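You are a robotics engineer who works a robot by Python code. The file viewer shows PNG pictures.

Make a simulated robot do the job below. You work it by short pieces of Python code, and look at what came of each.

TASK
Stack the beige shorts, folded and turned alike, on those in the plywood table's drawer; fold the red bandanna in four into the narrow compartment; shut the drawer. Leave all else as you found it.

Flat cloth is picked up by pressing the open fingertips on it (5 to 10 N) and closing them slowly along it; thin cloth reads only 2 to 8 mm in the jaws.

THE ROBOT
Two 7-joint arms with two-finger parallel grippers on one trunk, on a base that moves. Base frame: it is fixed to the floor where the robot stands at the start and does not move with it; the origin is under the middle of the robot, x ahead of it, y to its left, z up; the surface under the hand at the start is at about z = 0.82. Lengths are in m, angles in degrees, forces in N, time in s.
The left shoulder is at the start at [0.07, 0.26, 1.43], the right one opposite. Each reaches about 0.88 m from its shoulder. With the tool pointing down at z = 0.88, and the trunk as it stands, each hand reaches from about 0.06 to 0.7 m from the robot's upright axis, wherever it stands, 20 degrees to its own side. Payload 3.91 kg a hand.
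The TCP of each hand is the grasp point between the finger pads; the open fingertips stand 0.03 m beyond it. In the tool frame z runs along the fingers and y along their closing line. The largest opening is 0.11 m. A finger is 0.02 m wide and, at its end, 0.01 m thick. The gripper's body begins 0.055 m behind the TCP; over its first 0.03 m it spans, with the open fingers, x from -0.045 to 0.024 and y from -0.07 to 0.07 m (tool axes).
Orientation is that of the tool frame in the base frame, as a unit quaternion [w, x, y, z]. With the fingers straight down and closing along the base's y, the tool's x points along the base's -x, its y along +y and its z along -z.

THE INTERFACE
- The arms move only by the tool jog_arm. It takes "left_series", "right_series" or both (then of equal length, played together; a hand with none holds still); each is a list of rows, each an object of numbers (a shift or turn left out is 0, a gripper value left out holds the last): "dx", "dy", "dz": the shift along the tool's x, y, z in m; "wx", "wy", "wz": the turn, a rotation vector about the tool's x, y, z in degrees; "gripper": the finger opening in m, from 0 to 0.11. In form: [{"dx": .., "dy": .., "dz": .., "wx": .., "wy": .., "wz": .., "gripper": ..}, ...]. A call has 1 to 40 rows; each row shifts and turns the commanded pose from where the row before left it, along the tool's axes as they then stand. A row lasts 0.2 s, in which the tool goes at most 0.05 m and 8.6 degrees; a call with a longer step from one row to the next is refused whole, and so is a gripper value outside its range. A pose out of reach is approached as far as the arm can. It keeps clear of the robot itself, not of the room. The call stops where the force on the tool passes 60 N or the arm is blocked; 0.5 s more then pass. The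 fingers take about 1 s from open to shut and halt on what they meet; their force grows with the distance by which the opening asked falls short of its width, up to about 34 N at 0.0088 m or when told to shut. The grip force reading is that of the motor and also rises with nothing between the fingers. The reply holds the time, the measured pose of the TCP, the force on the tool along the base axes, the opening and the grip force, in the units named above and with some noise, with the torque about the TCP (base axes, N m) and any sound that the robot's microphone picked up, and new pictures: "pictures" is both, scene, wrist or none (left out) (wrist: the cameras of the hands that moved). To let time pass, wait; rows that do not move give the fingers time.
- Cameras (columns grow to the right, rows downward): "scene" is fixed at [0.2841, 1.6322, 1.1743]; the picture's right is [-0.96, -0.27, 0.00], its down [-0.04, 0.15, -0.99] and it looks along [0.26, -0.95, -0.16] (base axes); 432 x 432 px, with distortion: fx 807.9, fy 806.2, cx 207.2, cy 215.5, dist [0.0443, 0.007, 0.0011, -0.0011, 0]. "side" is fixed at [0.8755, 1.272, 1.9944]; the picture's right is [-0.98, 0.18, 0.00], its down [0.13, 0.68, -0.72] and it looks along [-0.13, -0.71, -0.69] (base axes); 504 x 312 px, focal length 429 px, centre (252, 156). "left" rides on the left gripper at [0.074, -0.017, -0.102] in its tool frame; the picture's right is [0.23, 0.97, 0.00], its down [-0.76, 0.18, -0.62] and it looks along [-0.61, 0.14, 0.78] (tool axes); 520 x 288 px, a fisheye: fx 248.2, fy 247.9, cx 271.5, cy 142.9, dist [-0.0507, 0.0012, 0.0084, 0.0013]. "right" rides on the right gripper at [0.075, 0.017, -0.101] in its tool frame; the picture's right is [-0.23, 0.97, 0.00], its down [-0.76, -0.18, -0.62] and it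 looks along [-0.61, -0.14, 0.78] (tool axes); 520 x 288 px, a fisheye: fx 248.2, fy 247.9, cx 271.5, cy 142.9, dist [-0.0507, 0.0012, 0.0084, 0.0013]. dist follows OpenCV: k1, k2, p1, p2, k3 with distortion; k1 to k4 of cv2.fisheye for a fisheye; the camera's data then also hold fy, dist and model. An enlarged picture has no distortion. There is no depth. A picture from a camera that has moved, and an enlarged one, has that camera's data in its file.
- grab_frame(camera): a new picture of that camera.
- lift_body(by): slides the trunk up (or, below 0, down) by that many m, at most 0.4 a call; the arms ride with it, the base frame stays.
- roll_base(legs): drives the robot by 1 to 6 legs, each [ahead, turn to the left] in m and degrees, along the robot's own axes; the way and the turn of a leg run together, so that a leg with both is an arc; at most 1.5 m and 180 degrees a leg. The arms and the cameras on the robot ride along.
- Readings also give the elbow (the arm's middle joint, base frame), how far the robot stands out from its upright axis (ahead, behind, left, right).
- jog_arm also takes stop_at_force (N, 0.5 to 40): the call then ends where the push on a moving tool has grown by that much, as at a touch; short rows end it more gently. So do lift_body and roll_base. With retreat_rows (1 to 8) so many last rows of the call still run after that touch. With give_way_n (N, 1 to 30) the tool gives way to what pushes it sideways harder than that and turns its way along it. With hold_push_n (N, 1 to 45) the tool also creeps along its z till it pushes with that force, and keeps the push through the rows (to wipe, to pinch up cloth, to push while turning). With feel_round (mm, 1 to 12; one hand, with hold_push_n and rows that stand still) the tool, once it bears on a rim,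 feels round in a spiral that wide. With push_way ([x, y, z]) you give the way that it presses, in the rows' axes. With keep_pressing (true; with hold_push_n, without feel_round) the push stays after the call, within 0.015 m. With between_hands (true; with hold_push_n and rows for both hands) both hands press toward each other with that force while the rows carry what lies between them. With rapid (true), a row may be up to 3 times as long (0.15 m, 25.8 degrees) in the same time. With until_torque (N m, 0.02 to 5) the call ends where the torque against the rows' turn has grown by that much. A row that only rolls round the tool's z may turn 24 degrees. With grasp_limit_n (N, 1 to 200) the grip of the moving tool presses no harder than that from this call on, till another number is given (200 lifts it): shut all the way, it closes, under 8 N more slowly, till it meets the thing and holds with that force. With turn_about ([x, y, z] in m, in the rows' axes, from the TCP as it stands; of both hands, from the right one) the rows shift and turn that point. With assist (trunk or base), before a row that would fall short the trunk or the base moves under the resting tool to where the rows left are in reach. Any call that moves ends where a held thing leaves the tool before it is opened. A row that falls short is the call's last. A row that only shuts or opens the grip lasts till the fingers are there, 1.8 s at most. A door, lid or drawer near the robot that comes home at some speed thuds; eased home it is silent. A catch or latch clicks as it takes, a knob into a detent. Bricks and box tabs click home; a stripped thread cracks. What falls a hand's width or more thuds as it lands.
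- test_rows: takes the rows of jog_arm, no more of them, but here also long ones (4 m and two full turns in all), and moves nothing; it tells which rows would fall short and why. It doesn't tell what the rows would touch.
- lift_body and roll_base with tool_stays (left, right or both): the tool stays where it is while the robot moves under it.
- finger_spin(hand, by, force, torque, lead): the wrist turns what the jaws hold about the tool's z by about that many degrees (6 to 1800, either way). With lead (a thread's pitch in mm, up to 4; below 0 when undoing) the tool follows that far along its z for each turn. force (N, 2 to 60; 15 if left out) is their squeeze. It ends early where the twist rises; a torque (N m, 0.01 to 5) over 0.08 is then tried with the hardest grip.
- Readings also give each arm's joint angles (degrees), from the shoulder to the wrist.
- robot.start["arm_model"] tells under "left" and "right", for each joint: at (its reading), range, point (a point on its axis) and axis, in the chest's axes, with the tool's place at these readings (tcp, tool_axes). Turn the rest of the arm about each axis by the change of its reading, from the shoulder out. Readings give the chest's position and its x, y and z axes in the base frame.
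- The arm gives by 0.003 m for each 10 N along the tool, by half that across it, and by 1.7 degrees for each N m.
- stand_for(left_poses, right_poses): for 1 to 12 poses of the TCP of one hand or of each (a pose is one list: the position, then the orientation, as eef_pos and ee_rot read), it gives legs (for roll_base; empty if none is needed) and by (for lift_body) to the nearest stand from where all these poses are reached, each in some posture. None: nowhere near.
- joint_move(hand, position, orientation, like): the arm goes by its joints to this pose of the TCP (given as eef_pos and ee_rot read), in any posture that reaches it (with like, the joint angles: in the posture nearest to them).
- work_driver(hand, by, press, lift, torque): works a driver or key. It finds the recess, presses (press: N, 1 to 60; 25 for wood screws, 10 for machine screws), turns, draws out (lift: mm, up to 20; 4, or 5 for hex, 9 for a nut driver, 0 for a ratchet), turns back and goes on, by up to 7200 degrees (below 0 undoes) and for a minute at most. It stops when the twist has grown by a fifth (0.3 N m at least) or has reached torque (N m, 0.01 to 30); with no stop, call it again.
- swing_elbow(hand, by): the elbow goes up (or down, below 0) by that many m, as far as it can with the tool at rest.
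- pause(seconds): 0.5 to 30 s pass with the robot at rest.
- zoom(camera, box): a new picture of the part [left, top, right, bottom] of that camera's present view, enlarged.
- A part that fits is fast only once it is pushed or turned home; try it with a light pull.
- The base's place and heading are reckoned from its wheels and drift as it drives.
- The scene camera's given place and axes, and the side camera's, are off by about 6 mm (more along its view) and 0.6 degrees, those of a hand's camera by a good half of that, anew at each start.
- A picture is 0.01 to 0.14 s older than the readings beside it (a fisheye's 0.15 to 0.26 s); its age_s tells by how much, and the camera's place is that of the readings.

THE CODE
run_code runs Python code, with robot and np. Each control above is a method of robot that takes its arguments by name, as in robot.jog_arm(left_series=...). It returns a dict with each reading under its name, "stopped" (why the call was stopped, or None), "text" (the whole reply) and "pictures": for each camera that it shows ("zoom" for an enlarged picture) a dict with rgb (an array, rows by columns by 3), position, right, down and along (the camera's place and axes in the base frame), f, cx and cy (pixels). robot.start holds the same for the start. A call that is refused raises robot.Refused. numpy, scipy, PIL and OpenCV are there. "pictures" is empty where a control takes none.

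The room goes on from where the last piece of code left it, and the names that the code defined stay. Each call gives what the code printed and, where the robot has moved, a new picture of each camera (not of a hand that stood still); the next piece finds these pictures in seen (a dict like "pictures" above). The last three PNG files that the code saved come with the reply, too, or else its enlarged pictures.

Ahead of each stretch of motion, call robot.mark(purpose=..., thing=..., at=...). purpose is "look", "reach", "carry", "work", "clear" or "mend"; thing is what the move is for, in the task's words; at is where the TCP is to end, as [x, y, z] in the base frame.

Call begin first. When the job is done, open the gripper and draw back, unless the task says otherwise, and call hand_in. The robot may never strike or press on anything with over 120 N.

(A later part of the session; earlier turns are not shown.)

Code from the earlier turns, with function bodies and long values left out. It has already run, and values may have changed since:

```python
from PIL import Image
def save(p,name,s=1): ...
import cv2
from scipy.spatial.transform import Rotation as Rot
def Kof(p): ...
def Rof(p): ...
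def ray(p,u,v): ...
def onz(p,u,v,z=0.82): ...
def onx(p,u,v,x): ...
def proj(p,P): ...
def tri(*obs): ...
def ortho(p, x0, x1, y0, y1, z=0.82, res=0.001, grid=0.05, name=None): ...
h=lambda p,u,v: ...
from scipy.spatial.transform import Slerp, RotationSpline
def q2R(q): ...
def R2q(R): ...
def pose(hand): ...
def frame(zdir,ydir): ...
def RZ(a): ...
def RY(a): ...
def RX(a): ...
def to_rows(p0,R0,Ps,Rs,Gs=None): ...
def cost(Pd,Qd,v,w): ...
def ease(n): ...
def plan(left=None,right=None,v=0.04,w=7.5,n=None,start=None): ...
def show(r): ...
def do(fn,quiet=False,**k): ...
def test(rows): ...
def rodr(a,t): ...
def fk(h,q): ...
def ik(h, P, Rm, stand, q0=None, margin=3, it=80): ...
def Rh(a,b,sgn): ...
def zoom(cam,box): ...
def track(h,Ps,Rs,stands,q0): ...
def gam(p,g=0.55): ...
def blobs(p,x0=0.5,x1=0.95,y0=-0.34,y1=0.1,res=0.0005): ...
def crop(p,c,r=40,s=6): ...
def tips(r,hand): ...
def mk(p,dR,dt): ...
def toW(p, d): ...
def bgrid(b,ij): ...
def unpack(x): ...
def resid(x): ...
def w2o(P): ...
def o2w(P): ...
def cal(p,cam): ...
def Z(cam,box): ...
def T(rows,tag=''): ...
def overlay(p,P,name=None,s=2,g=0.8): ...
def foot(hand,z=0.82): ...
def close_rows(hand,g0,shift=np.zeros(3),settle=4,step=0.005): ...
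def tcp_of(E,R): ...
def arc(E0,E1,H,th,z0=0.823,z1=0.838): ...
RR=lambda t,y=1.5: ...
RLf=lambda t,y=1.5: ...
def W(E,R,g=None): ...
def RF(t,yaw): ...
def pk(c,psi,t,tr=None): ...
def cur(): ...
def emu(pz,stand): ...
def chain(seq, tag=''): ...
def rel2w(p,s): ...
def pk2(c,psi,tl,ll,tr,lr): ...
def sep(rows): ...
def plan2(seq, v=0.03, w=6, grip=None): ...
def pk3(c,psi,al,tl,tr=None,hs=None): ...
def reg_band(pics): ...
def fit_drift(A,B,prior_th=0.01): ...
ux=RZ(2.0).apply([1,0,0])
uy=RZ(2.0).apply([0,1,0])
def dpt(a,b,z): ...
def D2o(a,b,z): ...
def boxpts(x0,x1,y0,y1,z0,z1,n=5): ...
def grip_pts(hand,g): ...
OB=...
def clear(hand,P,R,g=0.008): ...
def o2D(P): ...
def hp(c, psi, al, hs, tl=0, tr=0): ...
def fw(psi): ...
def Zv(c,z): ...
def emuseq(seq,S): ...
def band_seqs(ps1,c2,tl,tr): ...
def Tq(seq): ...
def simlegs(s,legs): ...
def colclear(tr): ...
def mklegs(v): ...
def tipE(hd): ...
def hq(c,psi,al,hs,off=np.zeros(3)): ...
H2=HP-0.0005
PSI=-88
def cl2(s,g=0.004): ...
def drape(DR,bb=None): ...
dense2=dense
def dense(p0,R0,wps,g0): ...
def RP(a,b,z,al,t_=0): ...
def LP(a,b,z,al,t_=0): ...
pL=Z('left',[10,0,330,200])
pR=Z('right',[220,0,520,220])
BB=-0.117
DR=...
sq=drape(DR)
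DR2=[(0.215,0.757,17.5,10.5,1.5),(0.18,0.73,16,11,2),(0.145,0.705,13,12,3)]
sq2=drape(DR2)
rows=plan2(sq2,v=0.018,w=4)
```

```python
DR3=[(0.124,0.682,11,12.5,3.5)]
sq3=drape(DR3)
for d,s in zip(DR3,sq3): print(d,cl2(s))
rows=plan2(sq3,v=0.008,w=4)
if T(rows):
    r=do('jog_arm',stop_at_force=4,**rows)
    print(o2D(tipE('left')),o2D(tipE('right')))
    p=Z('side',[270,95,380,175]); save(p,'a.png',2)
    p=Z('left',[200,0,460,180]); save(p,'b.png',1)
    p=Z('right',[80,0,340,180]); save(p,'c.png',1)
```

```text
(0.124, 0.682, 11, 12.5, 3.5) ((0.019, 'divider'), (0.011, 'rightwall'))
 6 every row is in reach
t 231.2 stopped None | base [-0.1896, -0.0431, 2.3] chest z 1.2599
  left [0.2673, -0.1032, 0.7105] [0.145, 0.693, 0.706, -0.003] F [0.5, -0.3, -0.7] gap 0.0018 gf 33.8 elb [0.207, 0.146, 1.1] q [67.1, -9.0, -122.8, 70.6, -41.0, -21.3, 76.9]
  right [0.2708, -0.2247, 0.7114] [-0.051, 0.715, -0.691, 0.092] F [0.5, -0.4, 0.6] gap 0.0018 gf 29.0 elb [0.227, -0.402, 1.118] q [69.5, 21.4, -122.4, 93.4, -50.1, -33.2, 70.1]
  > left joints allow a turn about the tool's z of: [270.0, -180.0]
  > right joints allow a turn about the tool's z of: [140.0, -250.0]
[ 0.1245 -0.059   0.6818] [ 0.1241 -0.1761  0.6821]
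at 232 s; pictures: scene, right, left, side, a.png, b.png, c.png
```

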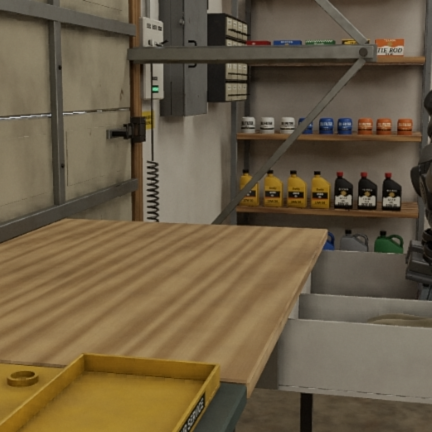

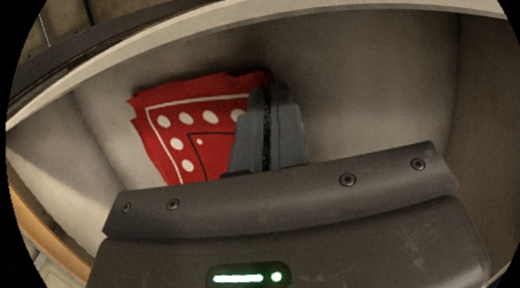

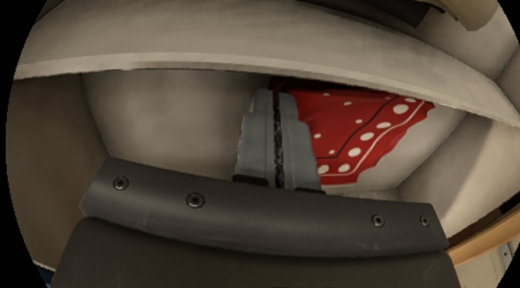

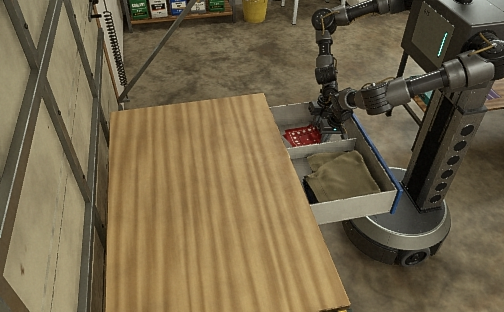

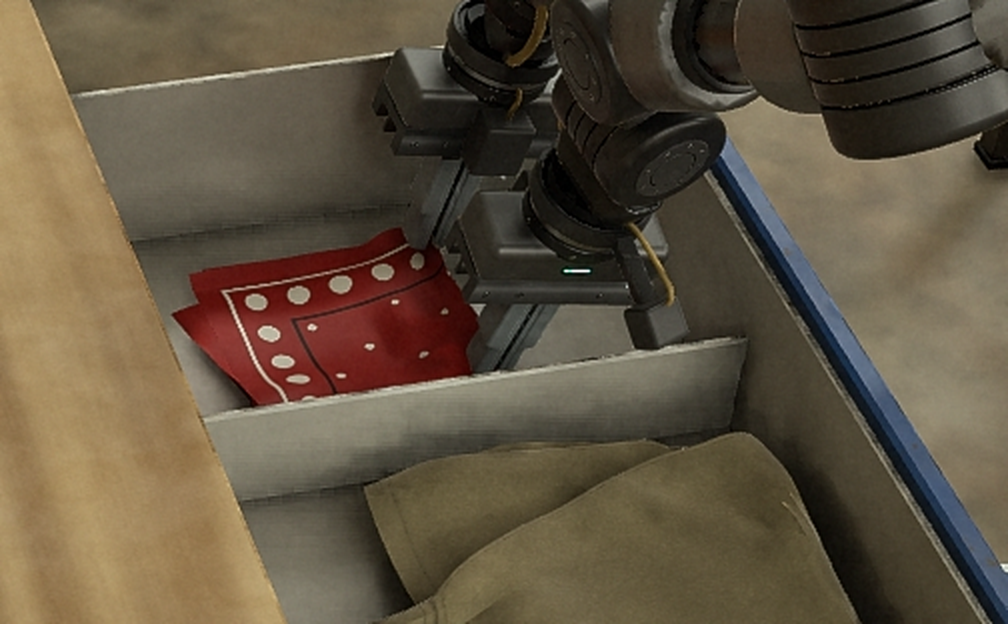

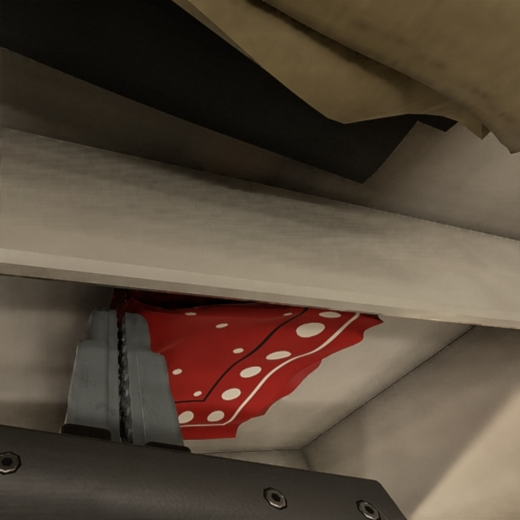

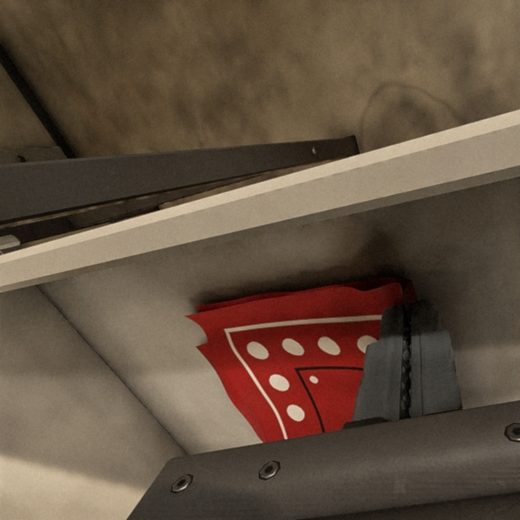

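```python
def orthoD(p,a0,a1,b0,b1,z,res=0.0004,name=None,world=False,g=0.8):
    As=np.arange(a1,a0,-res); Bs=np.arange(b1,b0,-res); B,A=np.meshgrid(Bs,As)
    P=np.array([0.149,-0.051,0])+A.ravel()[:,None]*ux+B.ravel()[:,None]*uy+[0,0,z]
    if not world: P=w2o(P)
    uv=proj(p,P).astype(np.float32)
    im=np.ascontiguousarray(cv2.remap(np.asarray(gam(p,g)['rgb']).astype(np.uint8),uv[:,0].reshape(A.shape),uv[:,1].reshape(A.shape),cv2.INTER_CUBIC))
    ov=im.copy()
    for a in np.arange(np.ceil(a0/0.02)*0.02,a1,0.02):
        r_=int(round((a1-a)/res)); cv2.line(ov,(0,r_),(im.shape[1],r_),(0,255,255),1)
    for b in np.arange(np.ceil(b0/0.02)*0.02,b1,0.02):
        c_=int(round((b1-b)/res)); cv2.line(ov,(c_,0),(c_,im.shape[0]),(0,255,255),1)
    im=cv2.addWeighted(im,0.8,ov,0.2,0)
    for a in np.arange(np.ceil(a0/0.02)*0.02,a1,0.02): cv2.putText(im,'%.2f'%a,(0,int(round((a1-a)/res))-2),0,0.38,(255,255,0),1)
    for b in np.arange(np.ceil(b0/0.02)*0.02,b1,0.02): cv2.putText(im,'%.2f'%b,(int(round((b1-b)/res))+1,10),0,0.33,(255,255,0),1)
    if name: Image.fromarray(im).save(name)
    return im
pL=Z('left',[270,60,460,210]); pR=Z('right',[100,50,300,200]); pS=Z('side',[272,110,342,160])
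ims=[orthoD(pL,0.08,0.34,-0.24,0.0,0.666),orthoD(pR,0.08,0.34,-0.24,0.0,0.666),orthoD(pS,0.08,0.34,-0.24,0.0,0.666,world=True)]
Image.fromarray(np.hstack(ims)).save('a.png'); save(pL,'b.png',2); save(pR,'c.png',2)
```

```text
at 232 s; pictures: a.png, b.png, c.png
```

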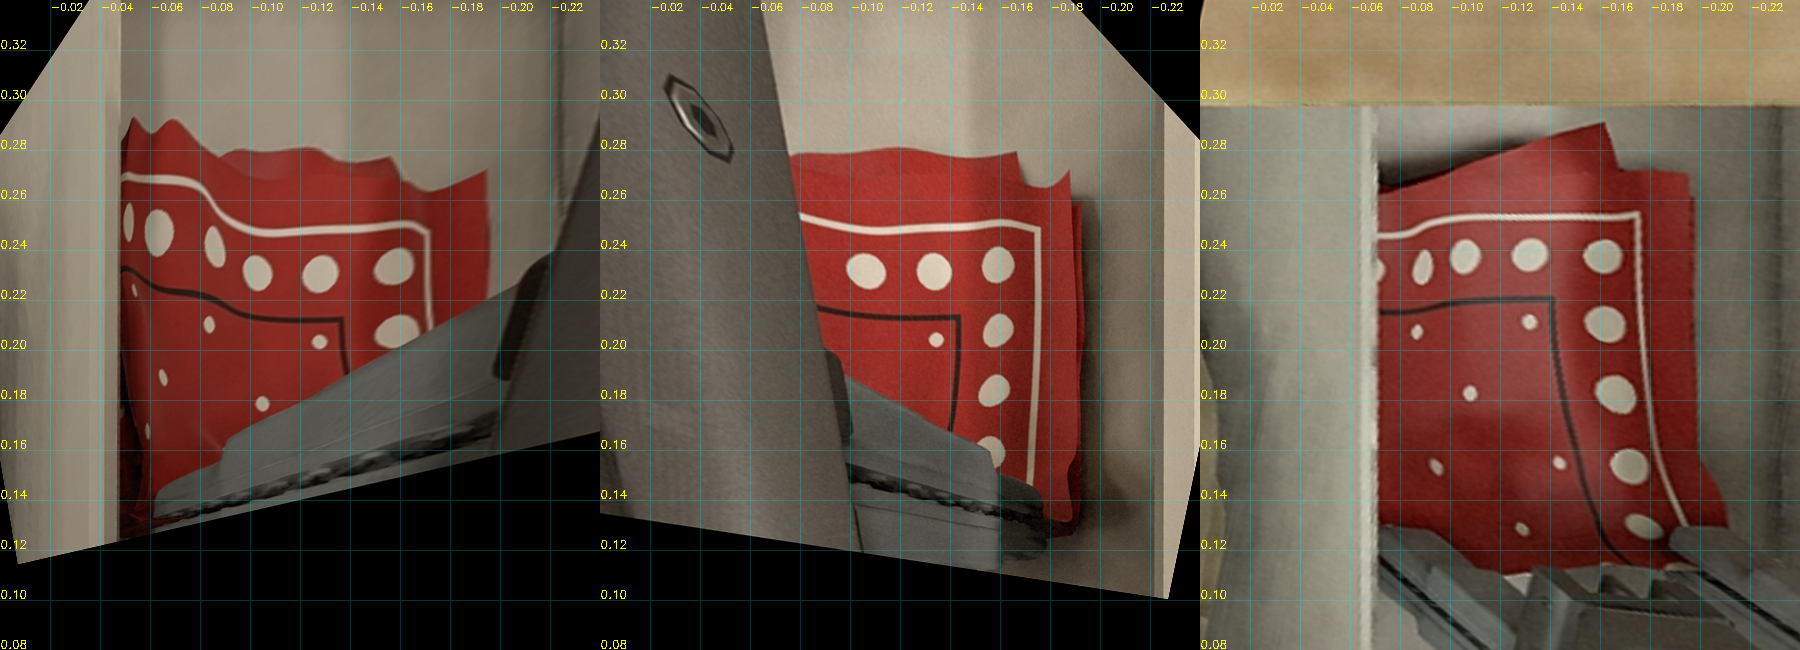

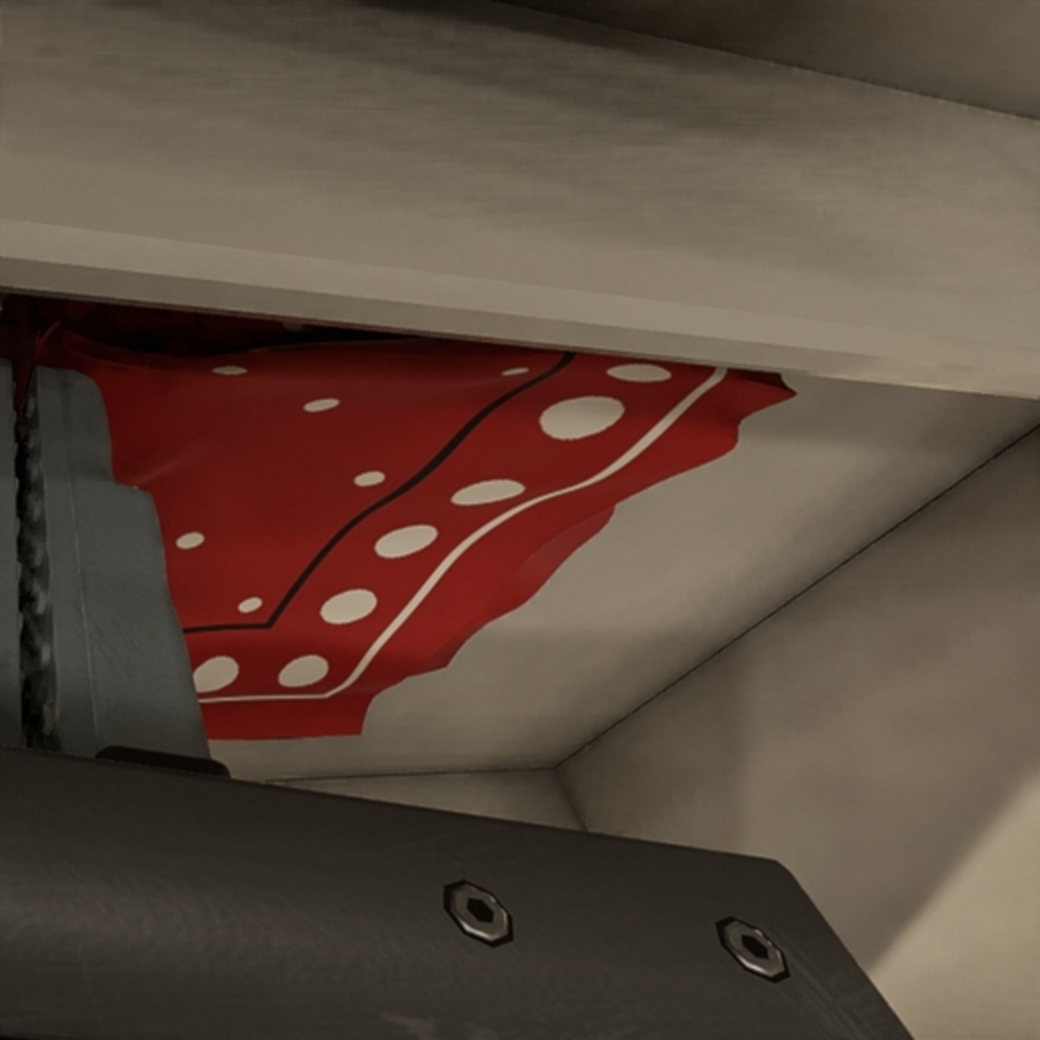

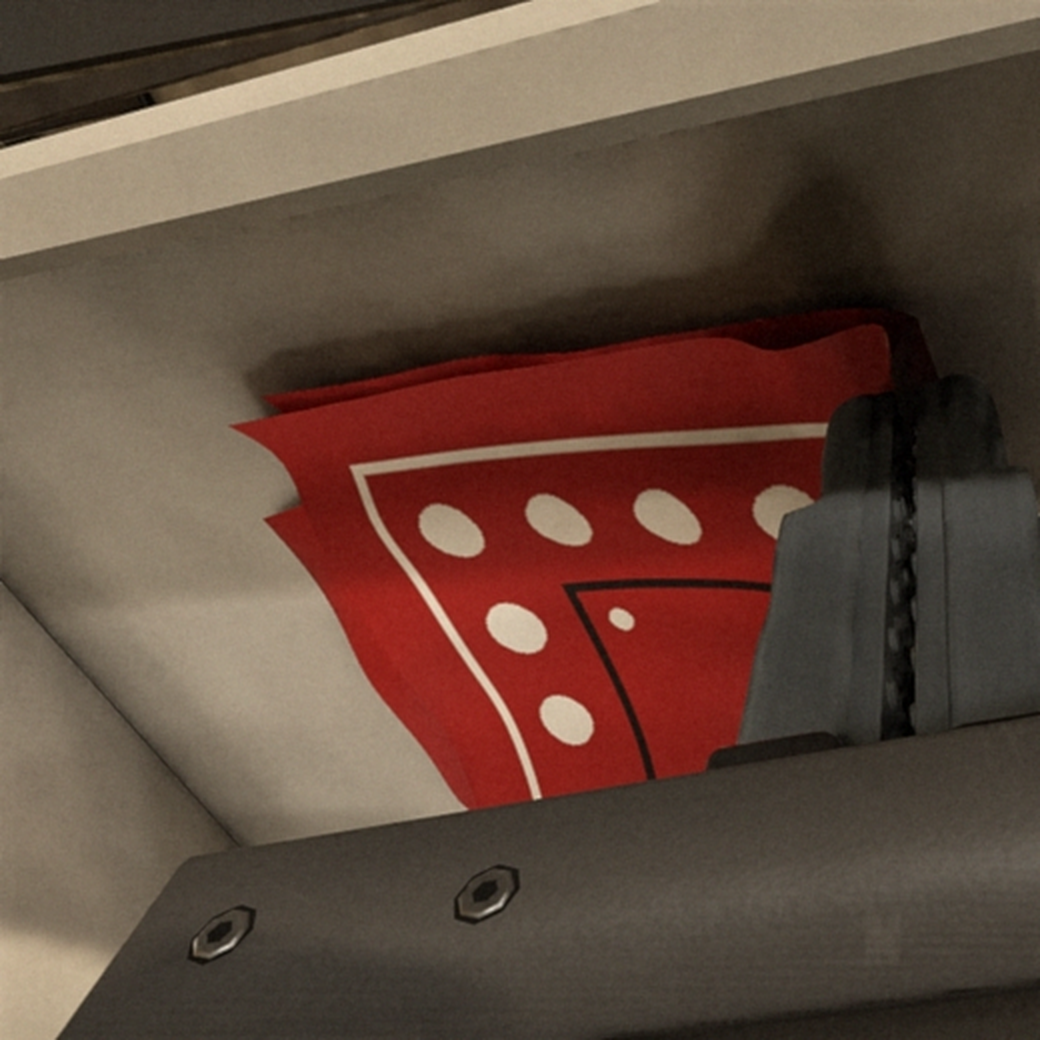

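```python
s1=hp(D2o(0.117,BB,0.684),PSI,10,H2,12.5,3.5); print(cl2(s1,0.018))
s2=hp(D2o(0.116,BB,0.72),PSI,9,H2,12,3); print(cl2(s2,0.024))
s3=hp(D2o(0.125,BB,0.80),PSI,10,H2+0.006,9,0); print(cl2(s3,0.024))
A=plan2([s1],v=0.003,w=4,grip=[0.018])
n=len(A['left_series'])
for hd in ('left','right'):
    for row,g_ in zip(A[hd+'_series'],np.linspace(0.012,0.02,n)): row['gripper']=round(float(g_),4)
    A[hd+'_series']+= [{'dz':0.0},{'dz':0.0}]
# continue from s1 upward
Ps=[[ (1-t)*s1[i][0]+t*s2[i][0] for t in (0.15,0.4,0.7,1.0)]+[(1-t)*s2[i][0]+t*s3[i][0] for t in (0.2,0.45,0.7,0.9,1.0)] for i in (0,1)]
for i,hd in enumerate(('left','right')):
    Rs=[Slerp([0,1],Rot.concatenate([s1[i][1],s2[i][1]]))(t) for t in (0.15,0.4,0.7,1.0)]+[Slerp([0,1],Rot.concatenate([s2[i][1],s3[i][1]]))(t) for t in (0.2,0.45,0.7,0.9,1.0)]
    A[hd+'_series']+=to_rows(s1[i][0],s1[i][1],Ps[i],Rs,[0.024]*9)
if T(A):
    robot.mark(purpose='clear',thing='red bandanna',at=[float(x) for x in s3[1][0]])
    r=do('jog_arm',**A)
    pL=Z('left',[170,0,400,190]); pR=Z('right',[140,0,370,190]); pS=Z('side',[272,110,352,165])
    ims=[orthoD(pL,0.06,0.34,-0.24,0.0,0.666),orthoD(pR,0.06,0.34,-0.24,0.0,0.666),orthoD(pS,0.06,0.34,-0.24,0.0,0.666,world=True)]
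    Image.fromarray(np.hstack(ims)).save('a.png'); save(pL,'b.png',2); save(pR,'c.png',2)
```

```text
((0.021, 'divider'), (0.014, 'rightwall'))
((0.031, 'panel'), (0.033, 'front'))
((0.074, 'divider'), (0.042, 'rightwall'))
 14 every row is in reach
t 234.7 stopped None | base [-0.1896, -0.0431, 2.3] chest z 1.2601
  left [0.2682, -0.0987, 0.8292] [0.116, 0.696, 0.709, 0.006] F [0.5, -0.4, -0.7] gap 0.0236 gf 0.1 elb [0.2361, 0.156, 1.185] q [80.3, -7.3, -113.9, 86.5, -57.9, -18.5, 90.9]
  right [0.2734, -0.2312, 0.8293] [-0.058, 0.716, -0.693, 0.059] F [0.6, -0.8, 0.0] gap 0.0238 gf 0.1 elb [0.238, -0.442, 1.2] q [82.4, 28.0, -117.1, 110.8, -61.8, -26.2, 80.3]
  > left joints allow a turn about the tool's z of: [280.0, -90.0]
  > right joints allow a turn about the tool's z of: [90.0, -260.0]
at 235 s; pictures: scene, right, left, side, a.png, b.png, c.png
```

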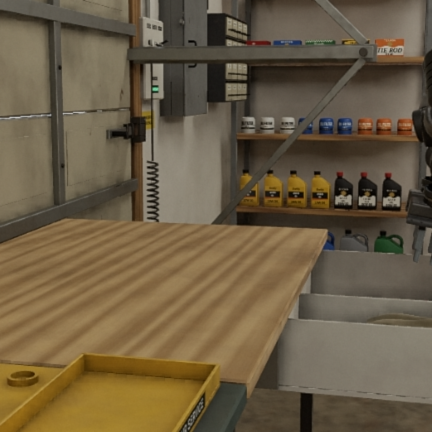

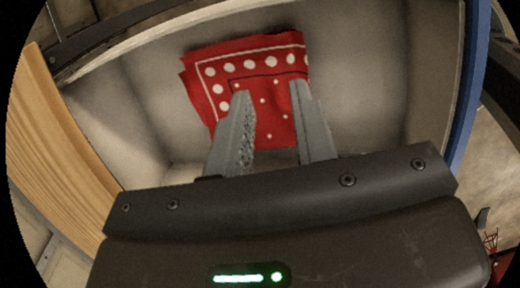

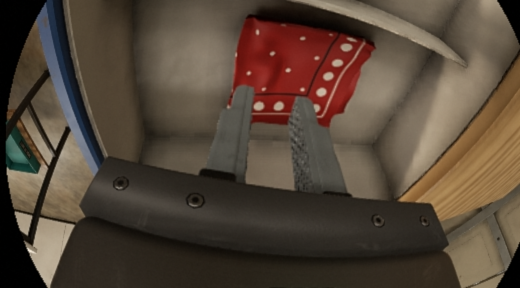

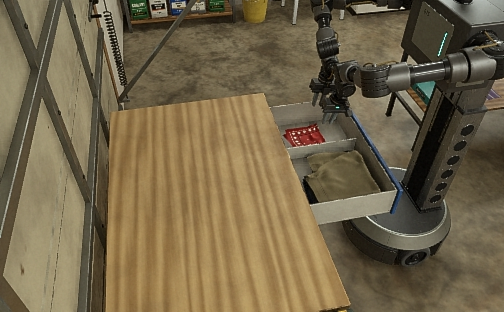

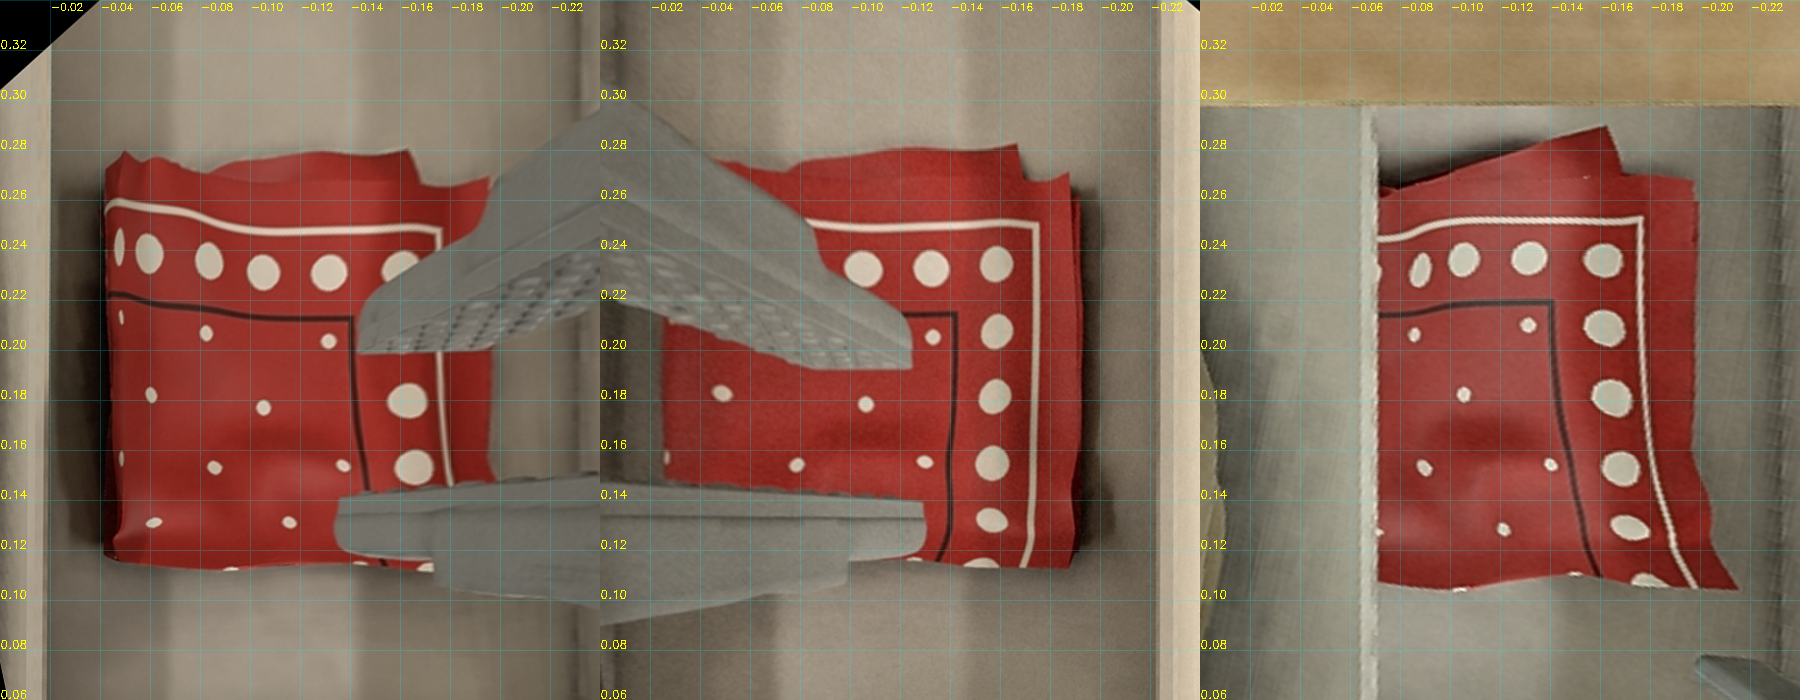

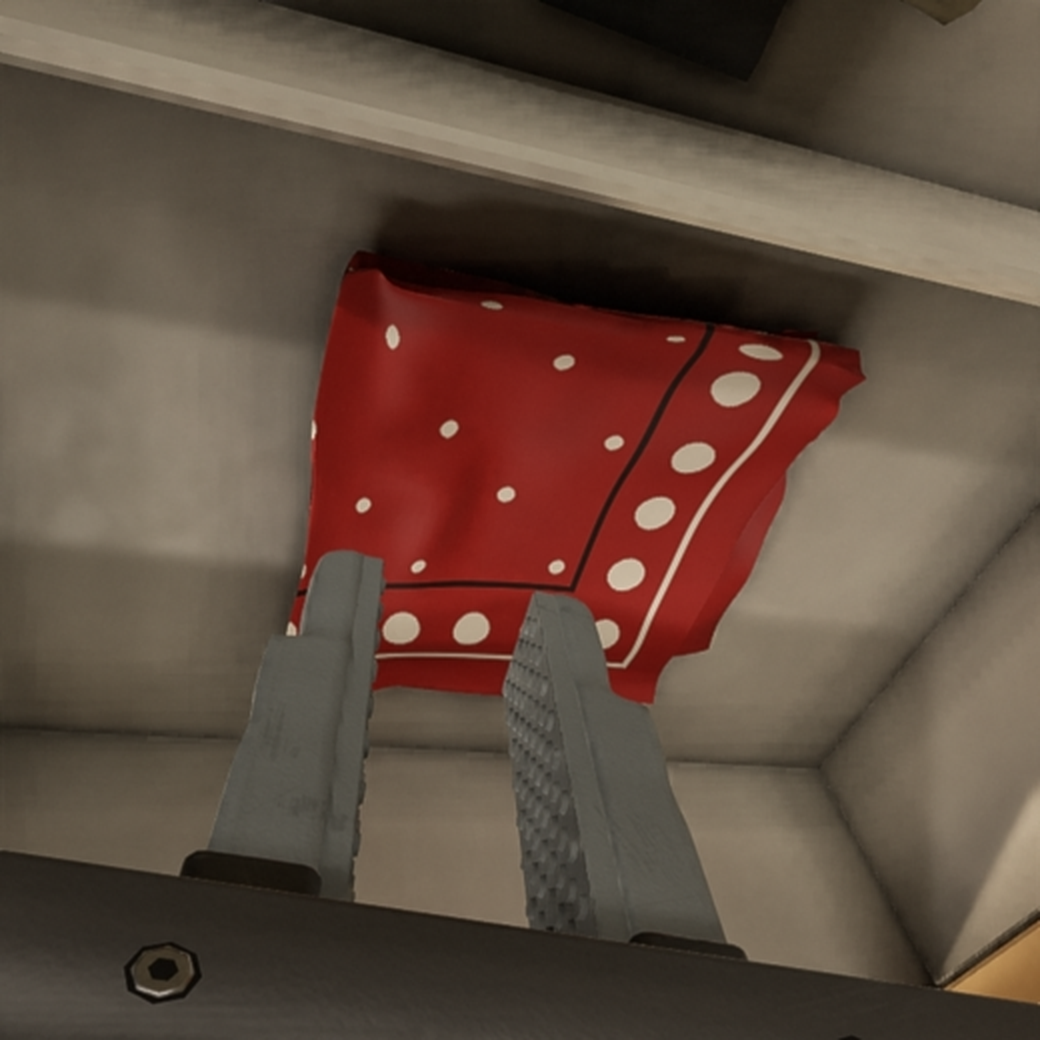

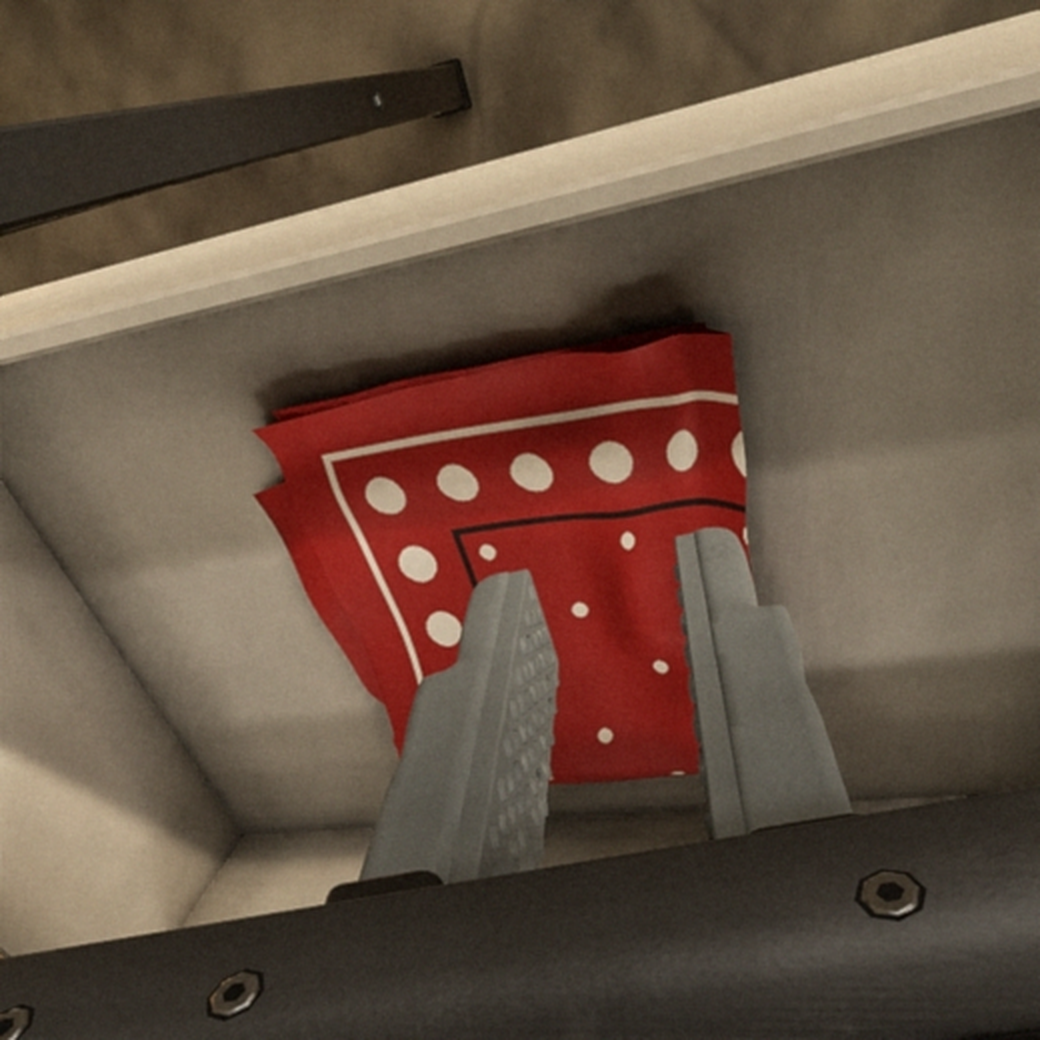

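```python
p=Z('side',[270,90,410,230]); save(p,'a.png',2)
Lw=[LP(0.13,0.02,0.87,11,7)+(0.05,),LP(0.13,0.17,0.93,12,4)+(0.08,)]
Rw=[RP(0.09,-0.17,0.835,11)+(0.012,),RP(0.0,-0.135,0.84,13)+(0.0,),RP(-0.055,-0.11,0.82,14)+(0.0,),RP(-0.062,-0.10,0.775,15)+(0.0,)]
rows=plan(left=Lw,right=Rw,v=0.03,w=6); T(rows,'approach')
# clearance of the right gripper along the rows
P_,R_=pose('right'); cs=[]
for row in rows['right_series']:
    P_=P_+R_.apply([row['dx'],row['dy'],row['dz']]); R_=R_*Rot.from_rotvec([row['wx'],row['wy'],row['wz']],degrees=True); cs.append(clear('right',P_,R_,max(row.get('gripper',0.02),0.002)))
print(cs)
seqp=[(Lw[0][:2],Rw[0][:2]),(Lw[1][:2],Rw[1][:2]),(Lw[1][:2],Rw[2][:2]),(Lw[1][:2],Rw[3][:2]),(Lw[1][:2],RP(0.12,-0.10,0.775,24)),(Lw[1][:2],RP(0.305,-0.10,0.775,33)),(Lw[1][:2],RP(0.36,-0.10,0.775,33))]
print(Tq(dense2([(pose('left'),pose('right'))]+seqp,4)))
```

```text
approach 11 every row is in reach
[(0.049, 'rightwall'), (0.065, 'rightwall'), (0.069, 'panel'), (0.051, 'panel'), (0.039, 'panel'), (0.037, 'panel'), (0.034, 'panel'), (0.03, 'panel'), (0.019, 'panel'), (0.019, 'panel'), (0.019, 'panel')]
OK
at 235 s; pictures: scene, side, a.png
```

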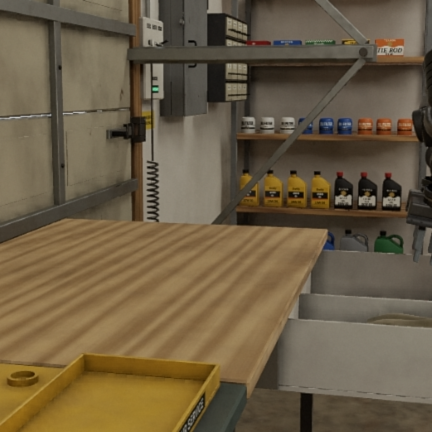

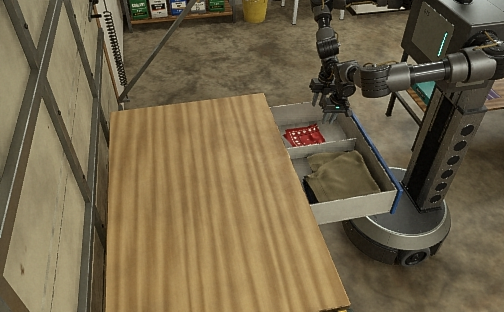

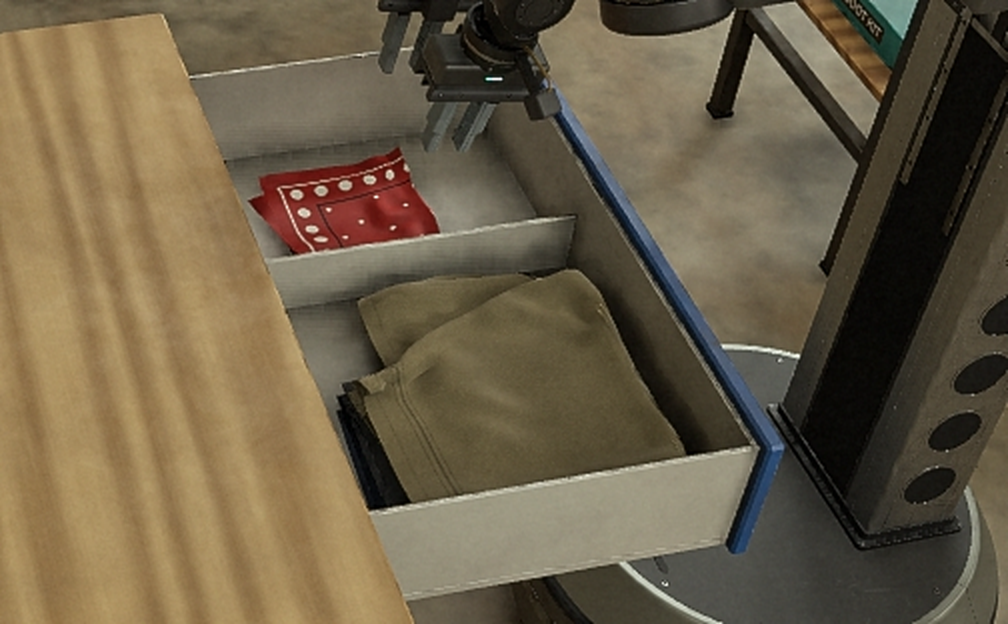

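```python
robot.mark(purpose='reach',thing='drawer',at=[float(x) for x in Rw[-1][0]])
r=do('jog_arm',**rows)
print(o2D(tipE('right')),o2D(tipE('left')))
p=Z('side',[300,60,420,180]); save(p,'a.png',1)
p=Z('right',[100,0,420,220]); save(p,'b.png',1)
p=Z('left',[60,0,460,220]); save(p,'c.png',2)
```

```text
t 237.5 stopped None | base [-0.1896, -0.0431, 2.3] chest z 1.2603
  left [0.2647, 0.1213, 0.9595] [0.099, 0.694, 0.711, 0.051] F [0.7, -0.3, -0.5] gap 0.0786 gf 0.0 elb [0.22, 0.358, 1.3] q [98.1, 23.9, -111.2, 122.6, -68.1, -15.7, 95.5]
  right [0.0807, -0.1574, 0.8035] [-0.097, 0.714, -0.688, 0.09] F [0.6, -0.5, 0.4] gap 0.0 gf 26.8 elb [0.233, -0.178, 1.155] q [77.0, -14.0, -142.8, 132.8, -76.1, -50.2, 153.7]
  > left joints allow a turn about the tool's z of: [270.0, -70.0]
  > right joints allow a turn about the tool's z of: [20.0, -320.0]
[-0.0618 -0.1004  0.7745] [0.1299 0.1696 0.9302]
at 237 s; pictures: scene, right, left, side, a.png, b.png, c.png
```

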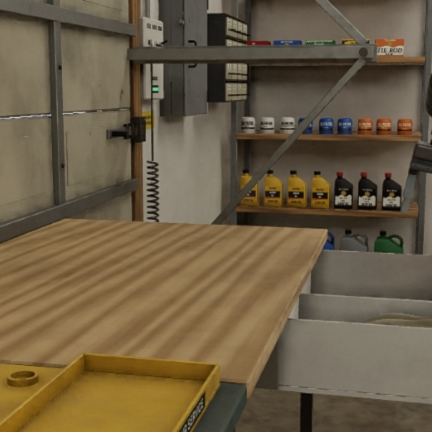

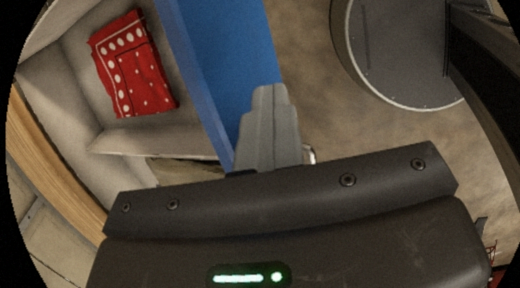

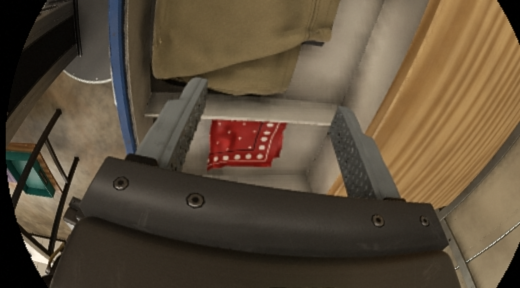

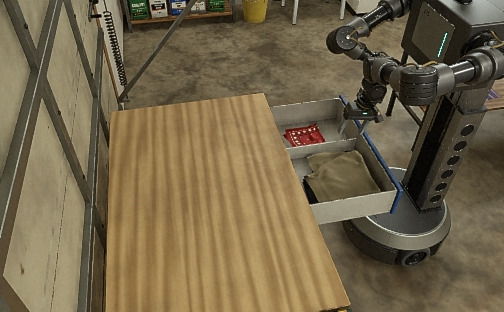

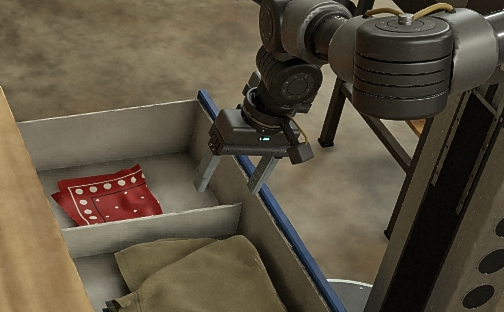

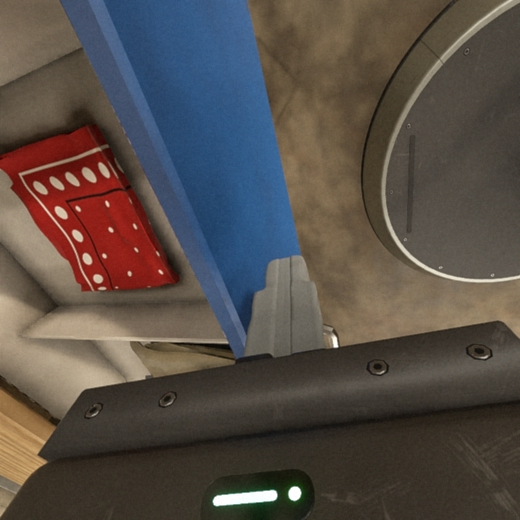

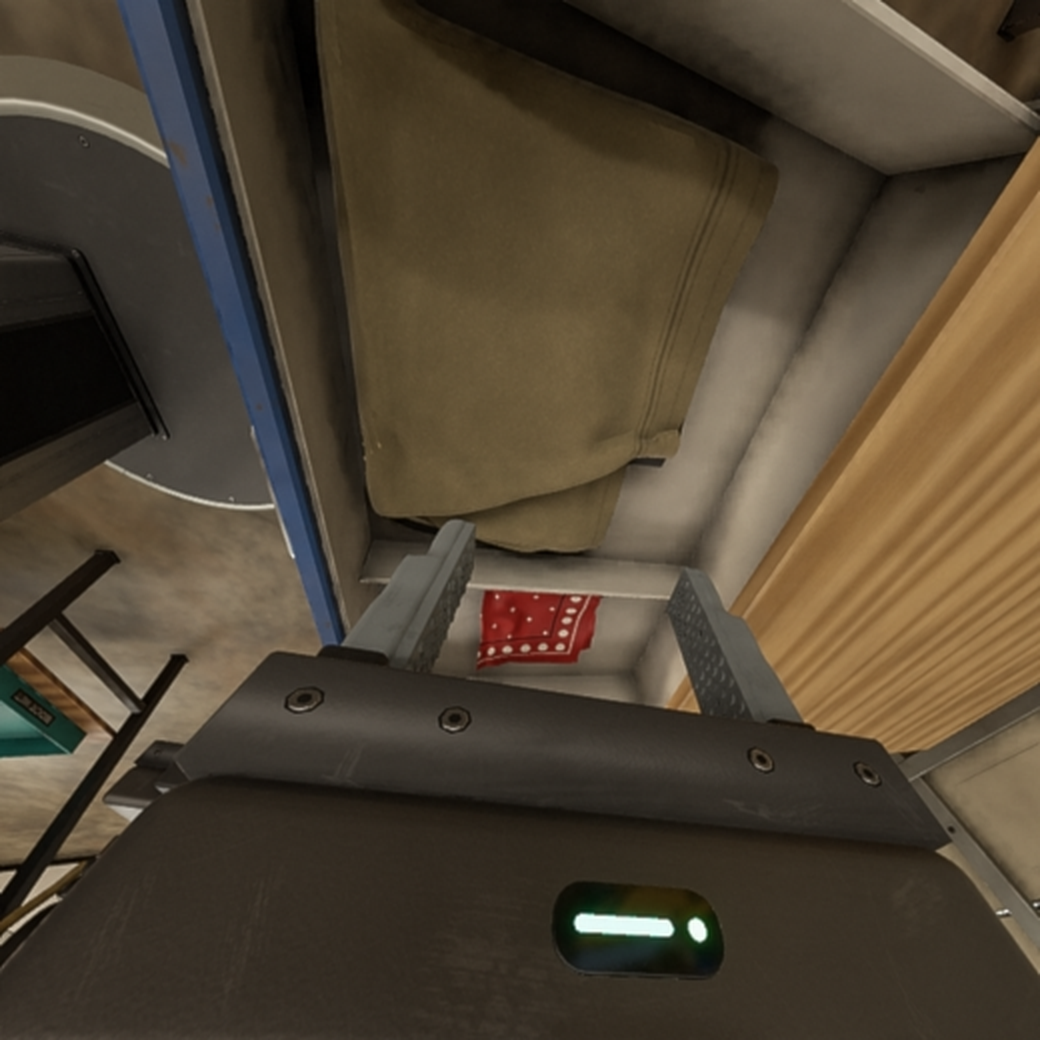

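```python
st=np.r_[[0.004,0.006,0.007,0.007,0.008,0.010,0.012],np.full(19,0.014),[0.012,0.010,0.008,0.006,0.005,0.004]]
a0=o2D(tipE('right'))[0]; aE=0.305
st=st*(aE-a0)/st.sum(); As=a0+np.cumsum(st); print(st.max(),len(st))
ps=[RP(a,-0.10,0.7745-0.004*min(1,(a-a0)/0.03),15+18*(a-a0)/(aE-a0)) for a in As]
rows={'right_series':to_rows(*pose('right'),[x[0] for x in ps],[x[1] for x in ps])}
if T(rows):
    robot.mark(purpose='work',thing='drawer',at=[float(x) for x in RP(0.34,-0.10,0.77,33)[0]])
    r=do('jog_arm',**rows)
    print(o2D(tipE('right'))); print([l for l in r['text'].split('\n') if 'sound' in l or 'hear' in l])
    p=Z('side',[240,80,360,240]); save(p,'a.png',2)
    p=Z('scene',[230,200,400,420]); save(p,'b.png',2)
    p=Z('right',[100,0,420,220]); save(p,'c.png',1)
```

```text
0.01406918537536932 32
 32 every row is in reach
t 244.2 stopped None | base [-0.1896, -0.0431, 2.3] chest z 1.2601
  left [0.2648, 0.1214, 0.9602] [0.099, 0.694, 0.711, 0.051] F [0.4, -0.2, -0.7] gap 0.0786 gf 0.1 elb [0.22, 0.358, 1.3] q [98.2, 23.9, -111.1, 122.6, -68.1, -15.5, 95.5]
  right [0.4384, -0.1452, 0.7955] [-0.2, 0.69, -0.668, 0.197] F [-3.3, -1.8, -1.5] gap 0.0 gf 26.4 elb [0.257, -0.338, 1.168] q [78.4, 11.6, -121.9, 78.6, -41.1, -35.0, 64.4]
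  > right joints allow a turn about the tool's z of: [270.0, -250.0]
[ 0.3044 -0.1006  0.7702]
[]
at 244 s; pictures: scene, right, side, a.png, b.png, c.png
```

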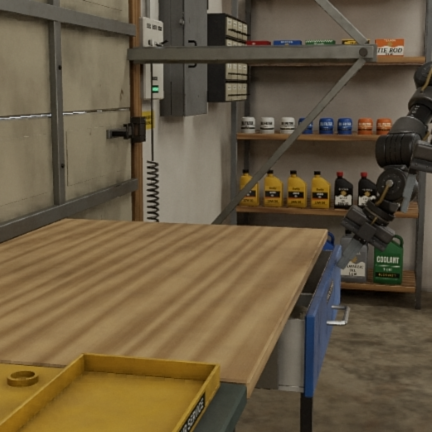

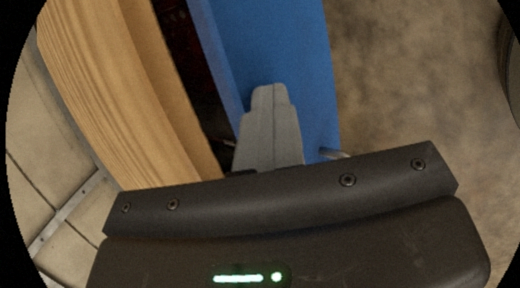

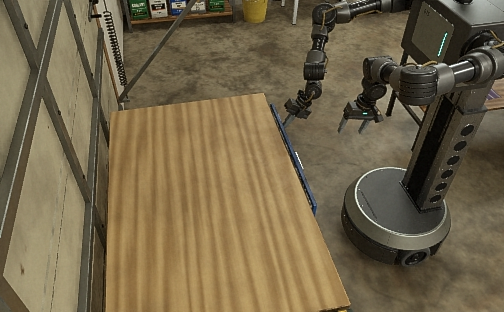

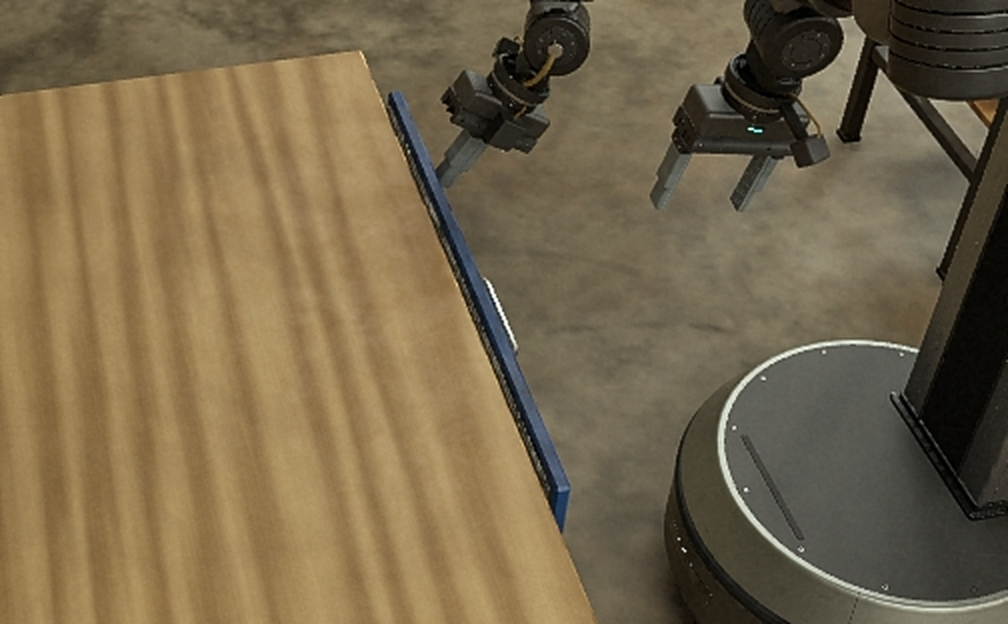

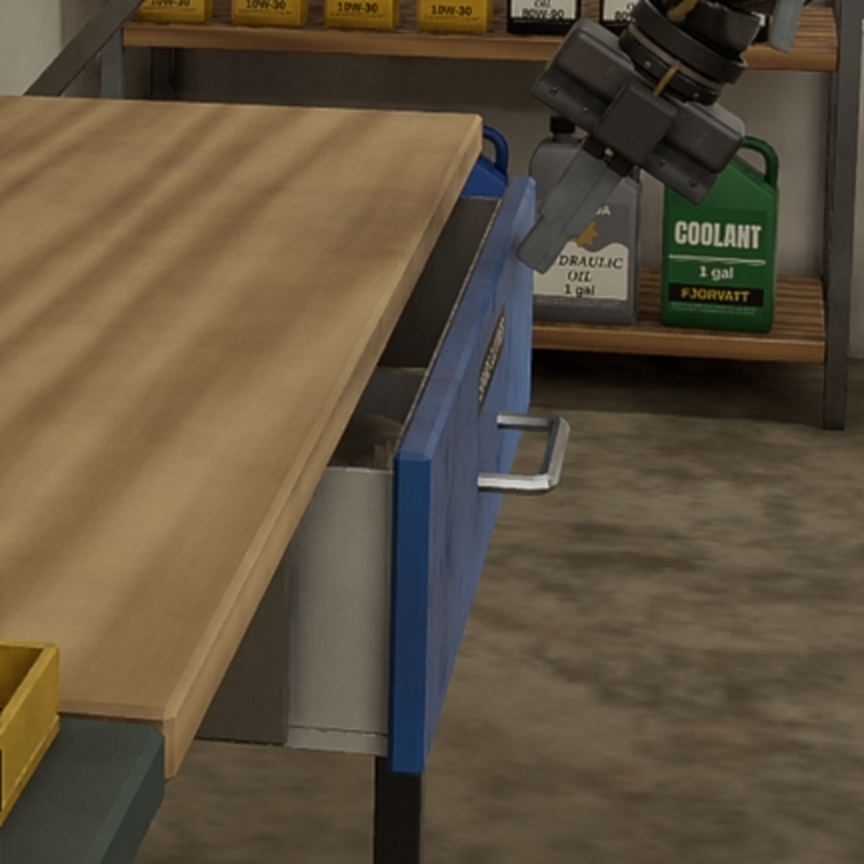

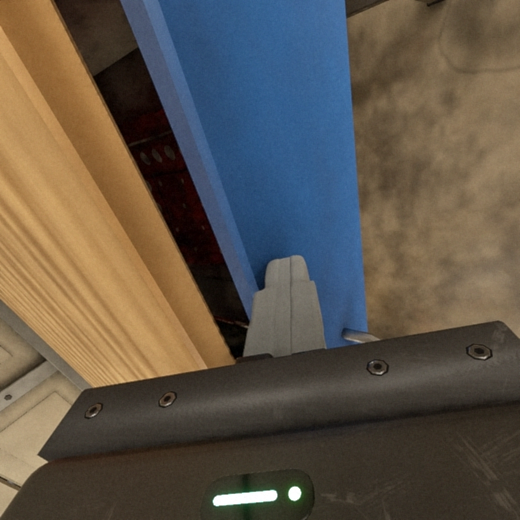

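```python
As=np.arange(0.309,0.3701,0.004)
ps=[RP(a,-0.10,0.770-0.014*min(1,(a-0.305)/0.028),33+7*min(1,(a-0.305)/0.028)) for a in As]
rows={'right_series':to_rows(*pose('right'),[x[0] for x in ps],[x[1] for x in ps])}
if T(rows):
    r=do('jog_arm',stop_at_force=9,**rows)
    print(o2D(tipE('right'))); print(r['text'][:400]); print([l for l in r['text'].split('\n') if 'sound' in l or 'hear' in l or 'microphone' in l])
    p=Z('scene',[230,200,400,420]); save(p,'b.png',2)
    p=Z('right',[100,0,420,220]); save(p,'c.png',1)
```

```text
16 every row is in reach
t 247.0 stopped stopped in row 11 (right hand): the force on the tool changed by as much as was asked; the commanded pose now lies on the row's line, as far along as the tool got | base [-0.1896, -0.0431, 2.3] chest z 1.2606
  left [0.2646, 0.1216, 0.9601] [0.099, 0.694, 0.711, 0.051] F [0.7, -0.1, -0.7] gap 0.0786 gf 0.1 elb [0.22, 0.358, 1.3] q [98.1, 23.9, -111.2, 122.6, -68.1, -15.6, 95.5]
  right [0.4746, -0.1431, 0.7802] [-0.248, 0.675, -0.652, 0.24] F [-0.7, 0.1, 0.4] gap 0.0 gf 26.8 elb [0.249, -0.333, 1.141] q [74.1, 10.8, -122.2, 70.7, -30.1, -39.2, 54.7]
  > right joints allow a turn about the tool's z of: [260.0, -250.0]
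  > heard: click
  > stopped in row 11 (right hand): the force on the tool changed by as much as was asked; the commanded pose now lies on the row's line, as far along as the tool got
[ 0.3439 -0.0996  0.7573]
t: 247.0
left_eef_pos: [0.2646, 0.1216, 0.9601]
left_ee_rot: [0.099, 0.694, 0.711, 0.051]
left_contact_force: [0.7, -0.1, -0.7]
left_torque: [0.03, 0.07, -0.02]
left_finger_gap: 0.0786
left_gripper_force: 0.1
left_joint angles: [98.1, 23.9, -111.2, 122.6, -68.1, -15.6, 95.5]
left_elbow: [0.22, 0.358, 1.3]
right_eef_pos: [0.4746, -0.1431, 0.7802]
right_ee_rot: [-0.248, 0.675, -0.652, 0.24]
right_co
['heard: click']
at 247 s; pictures: scene, right, side, b.png, c.png
```

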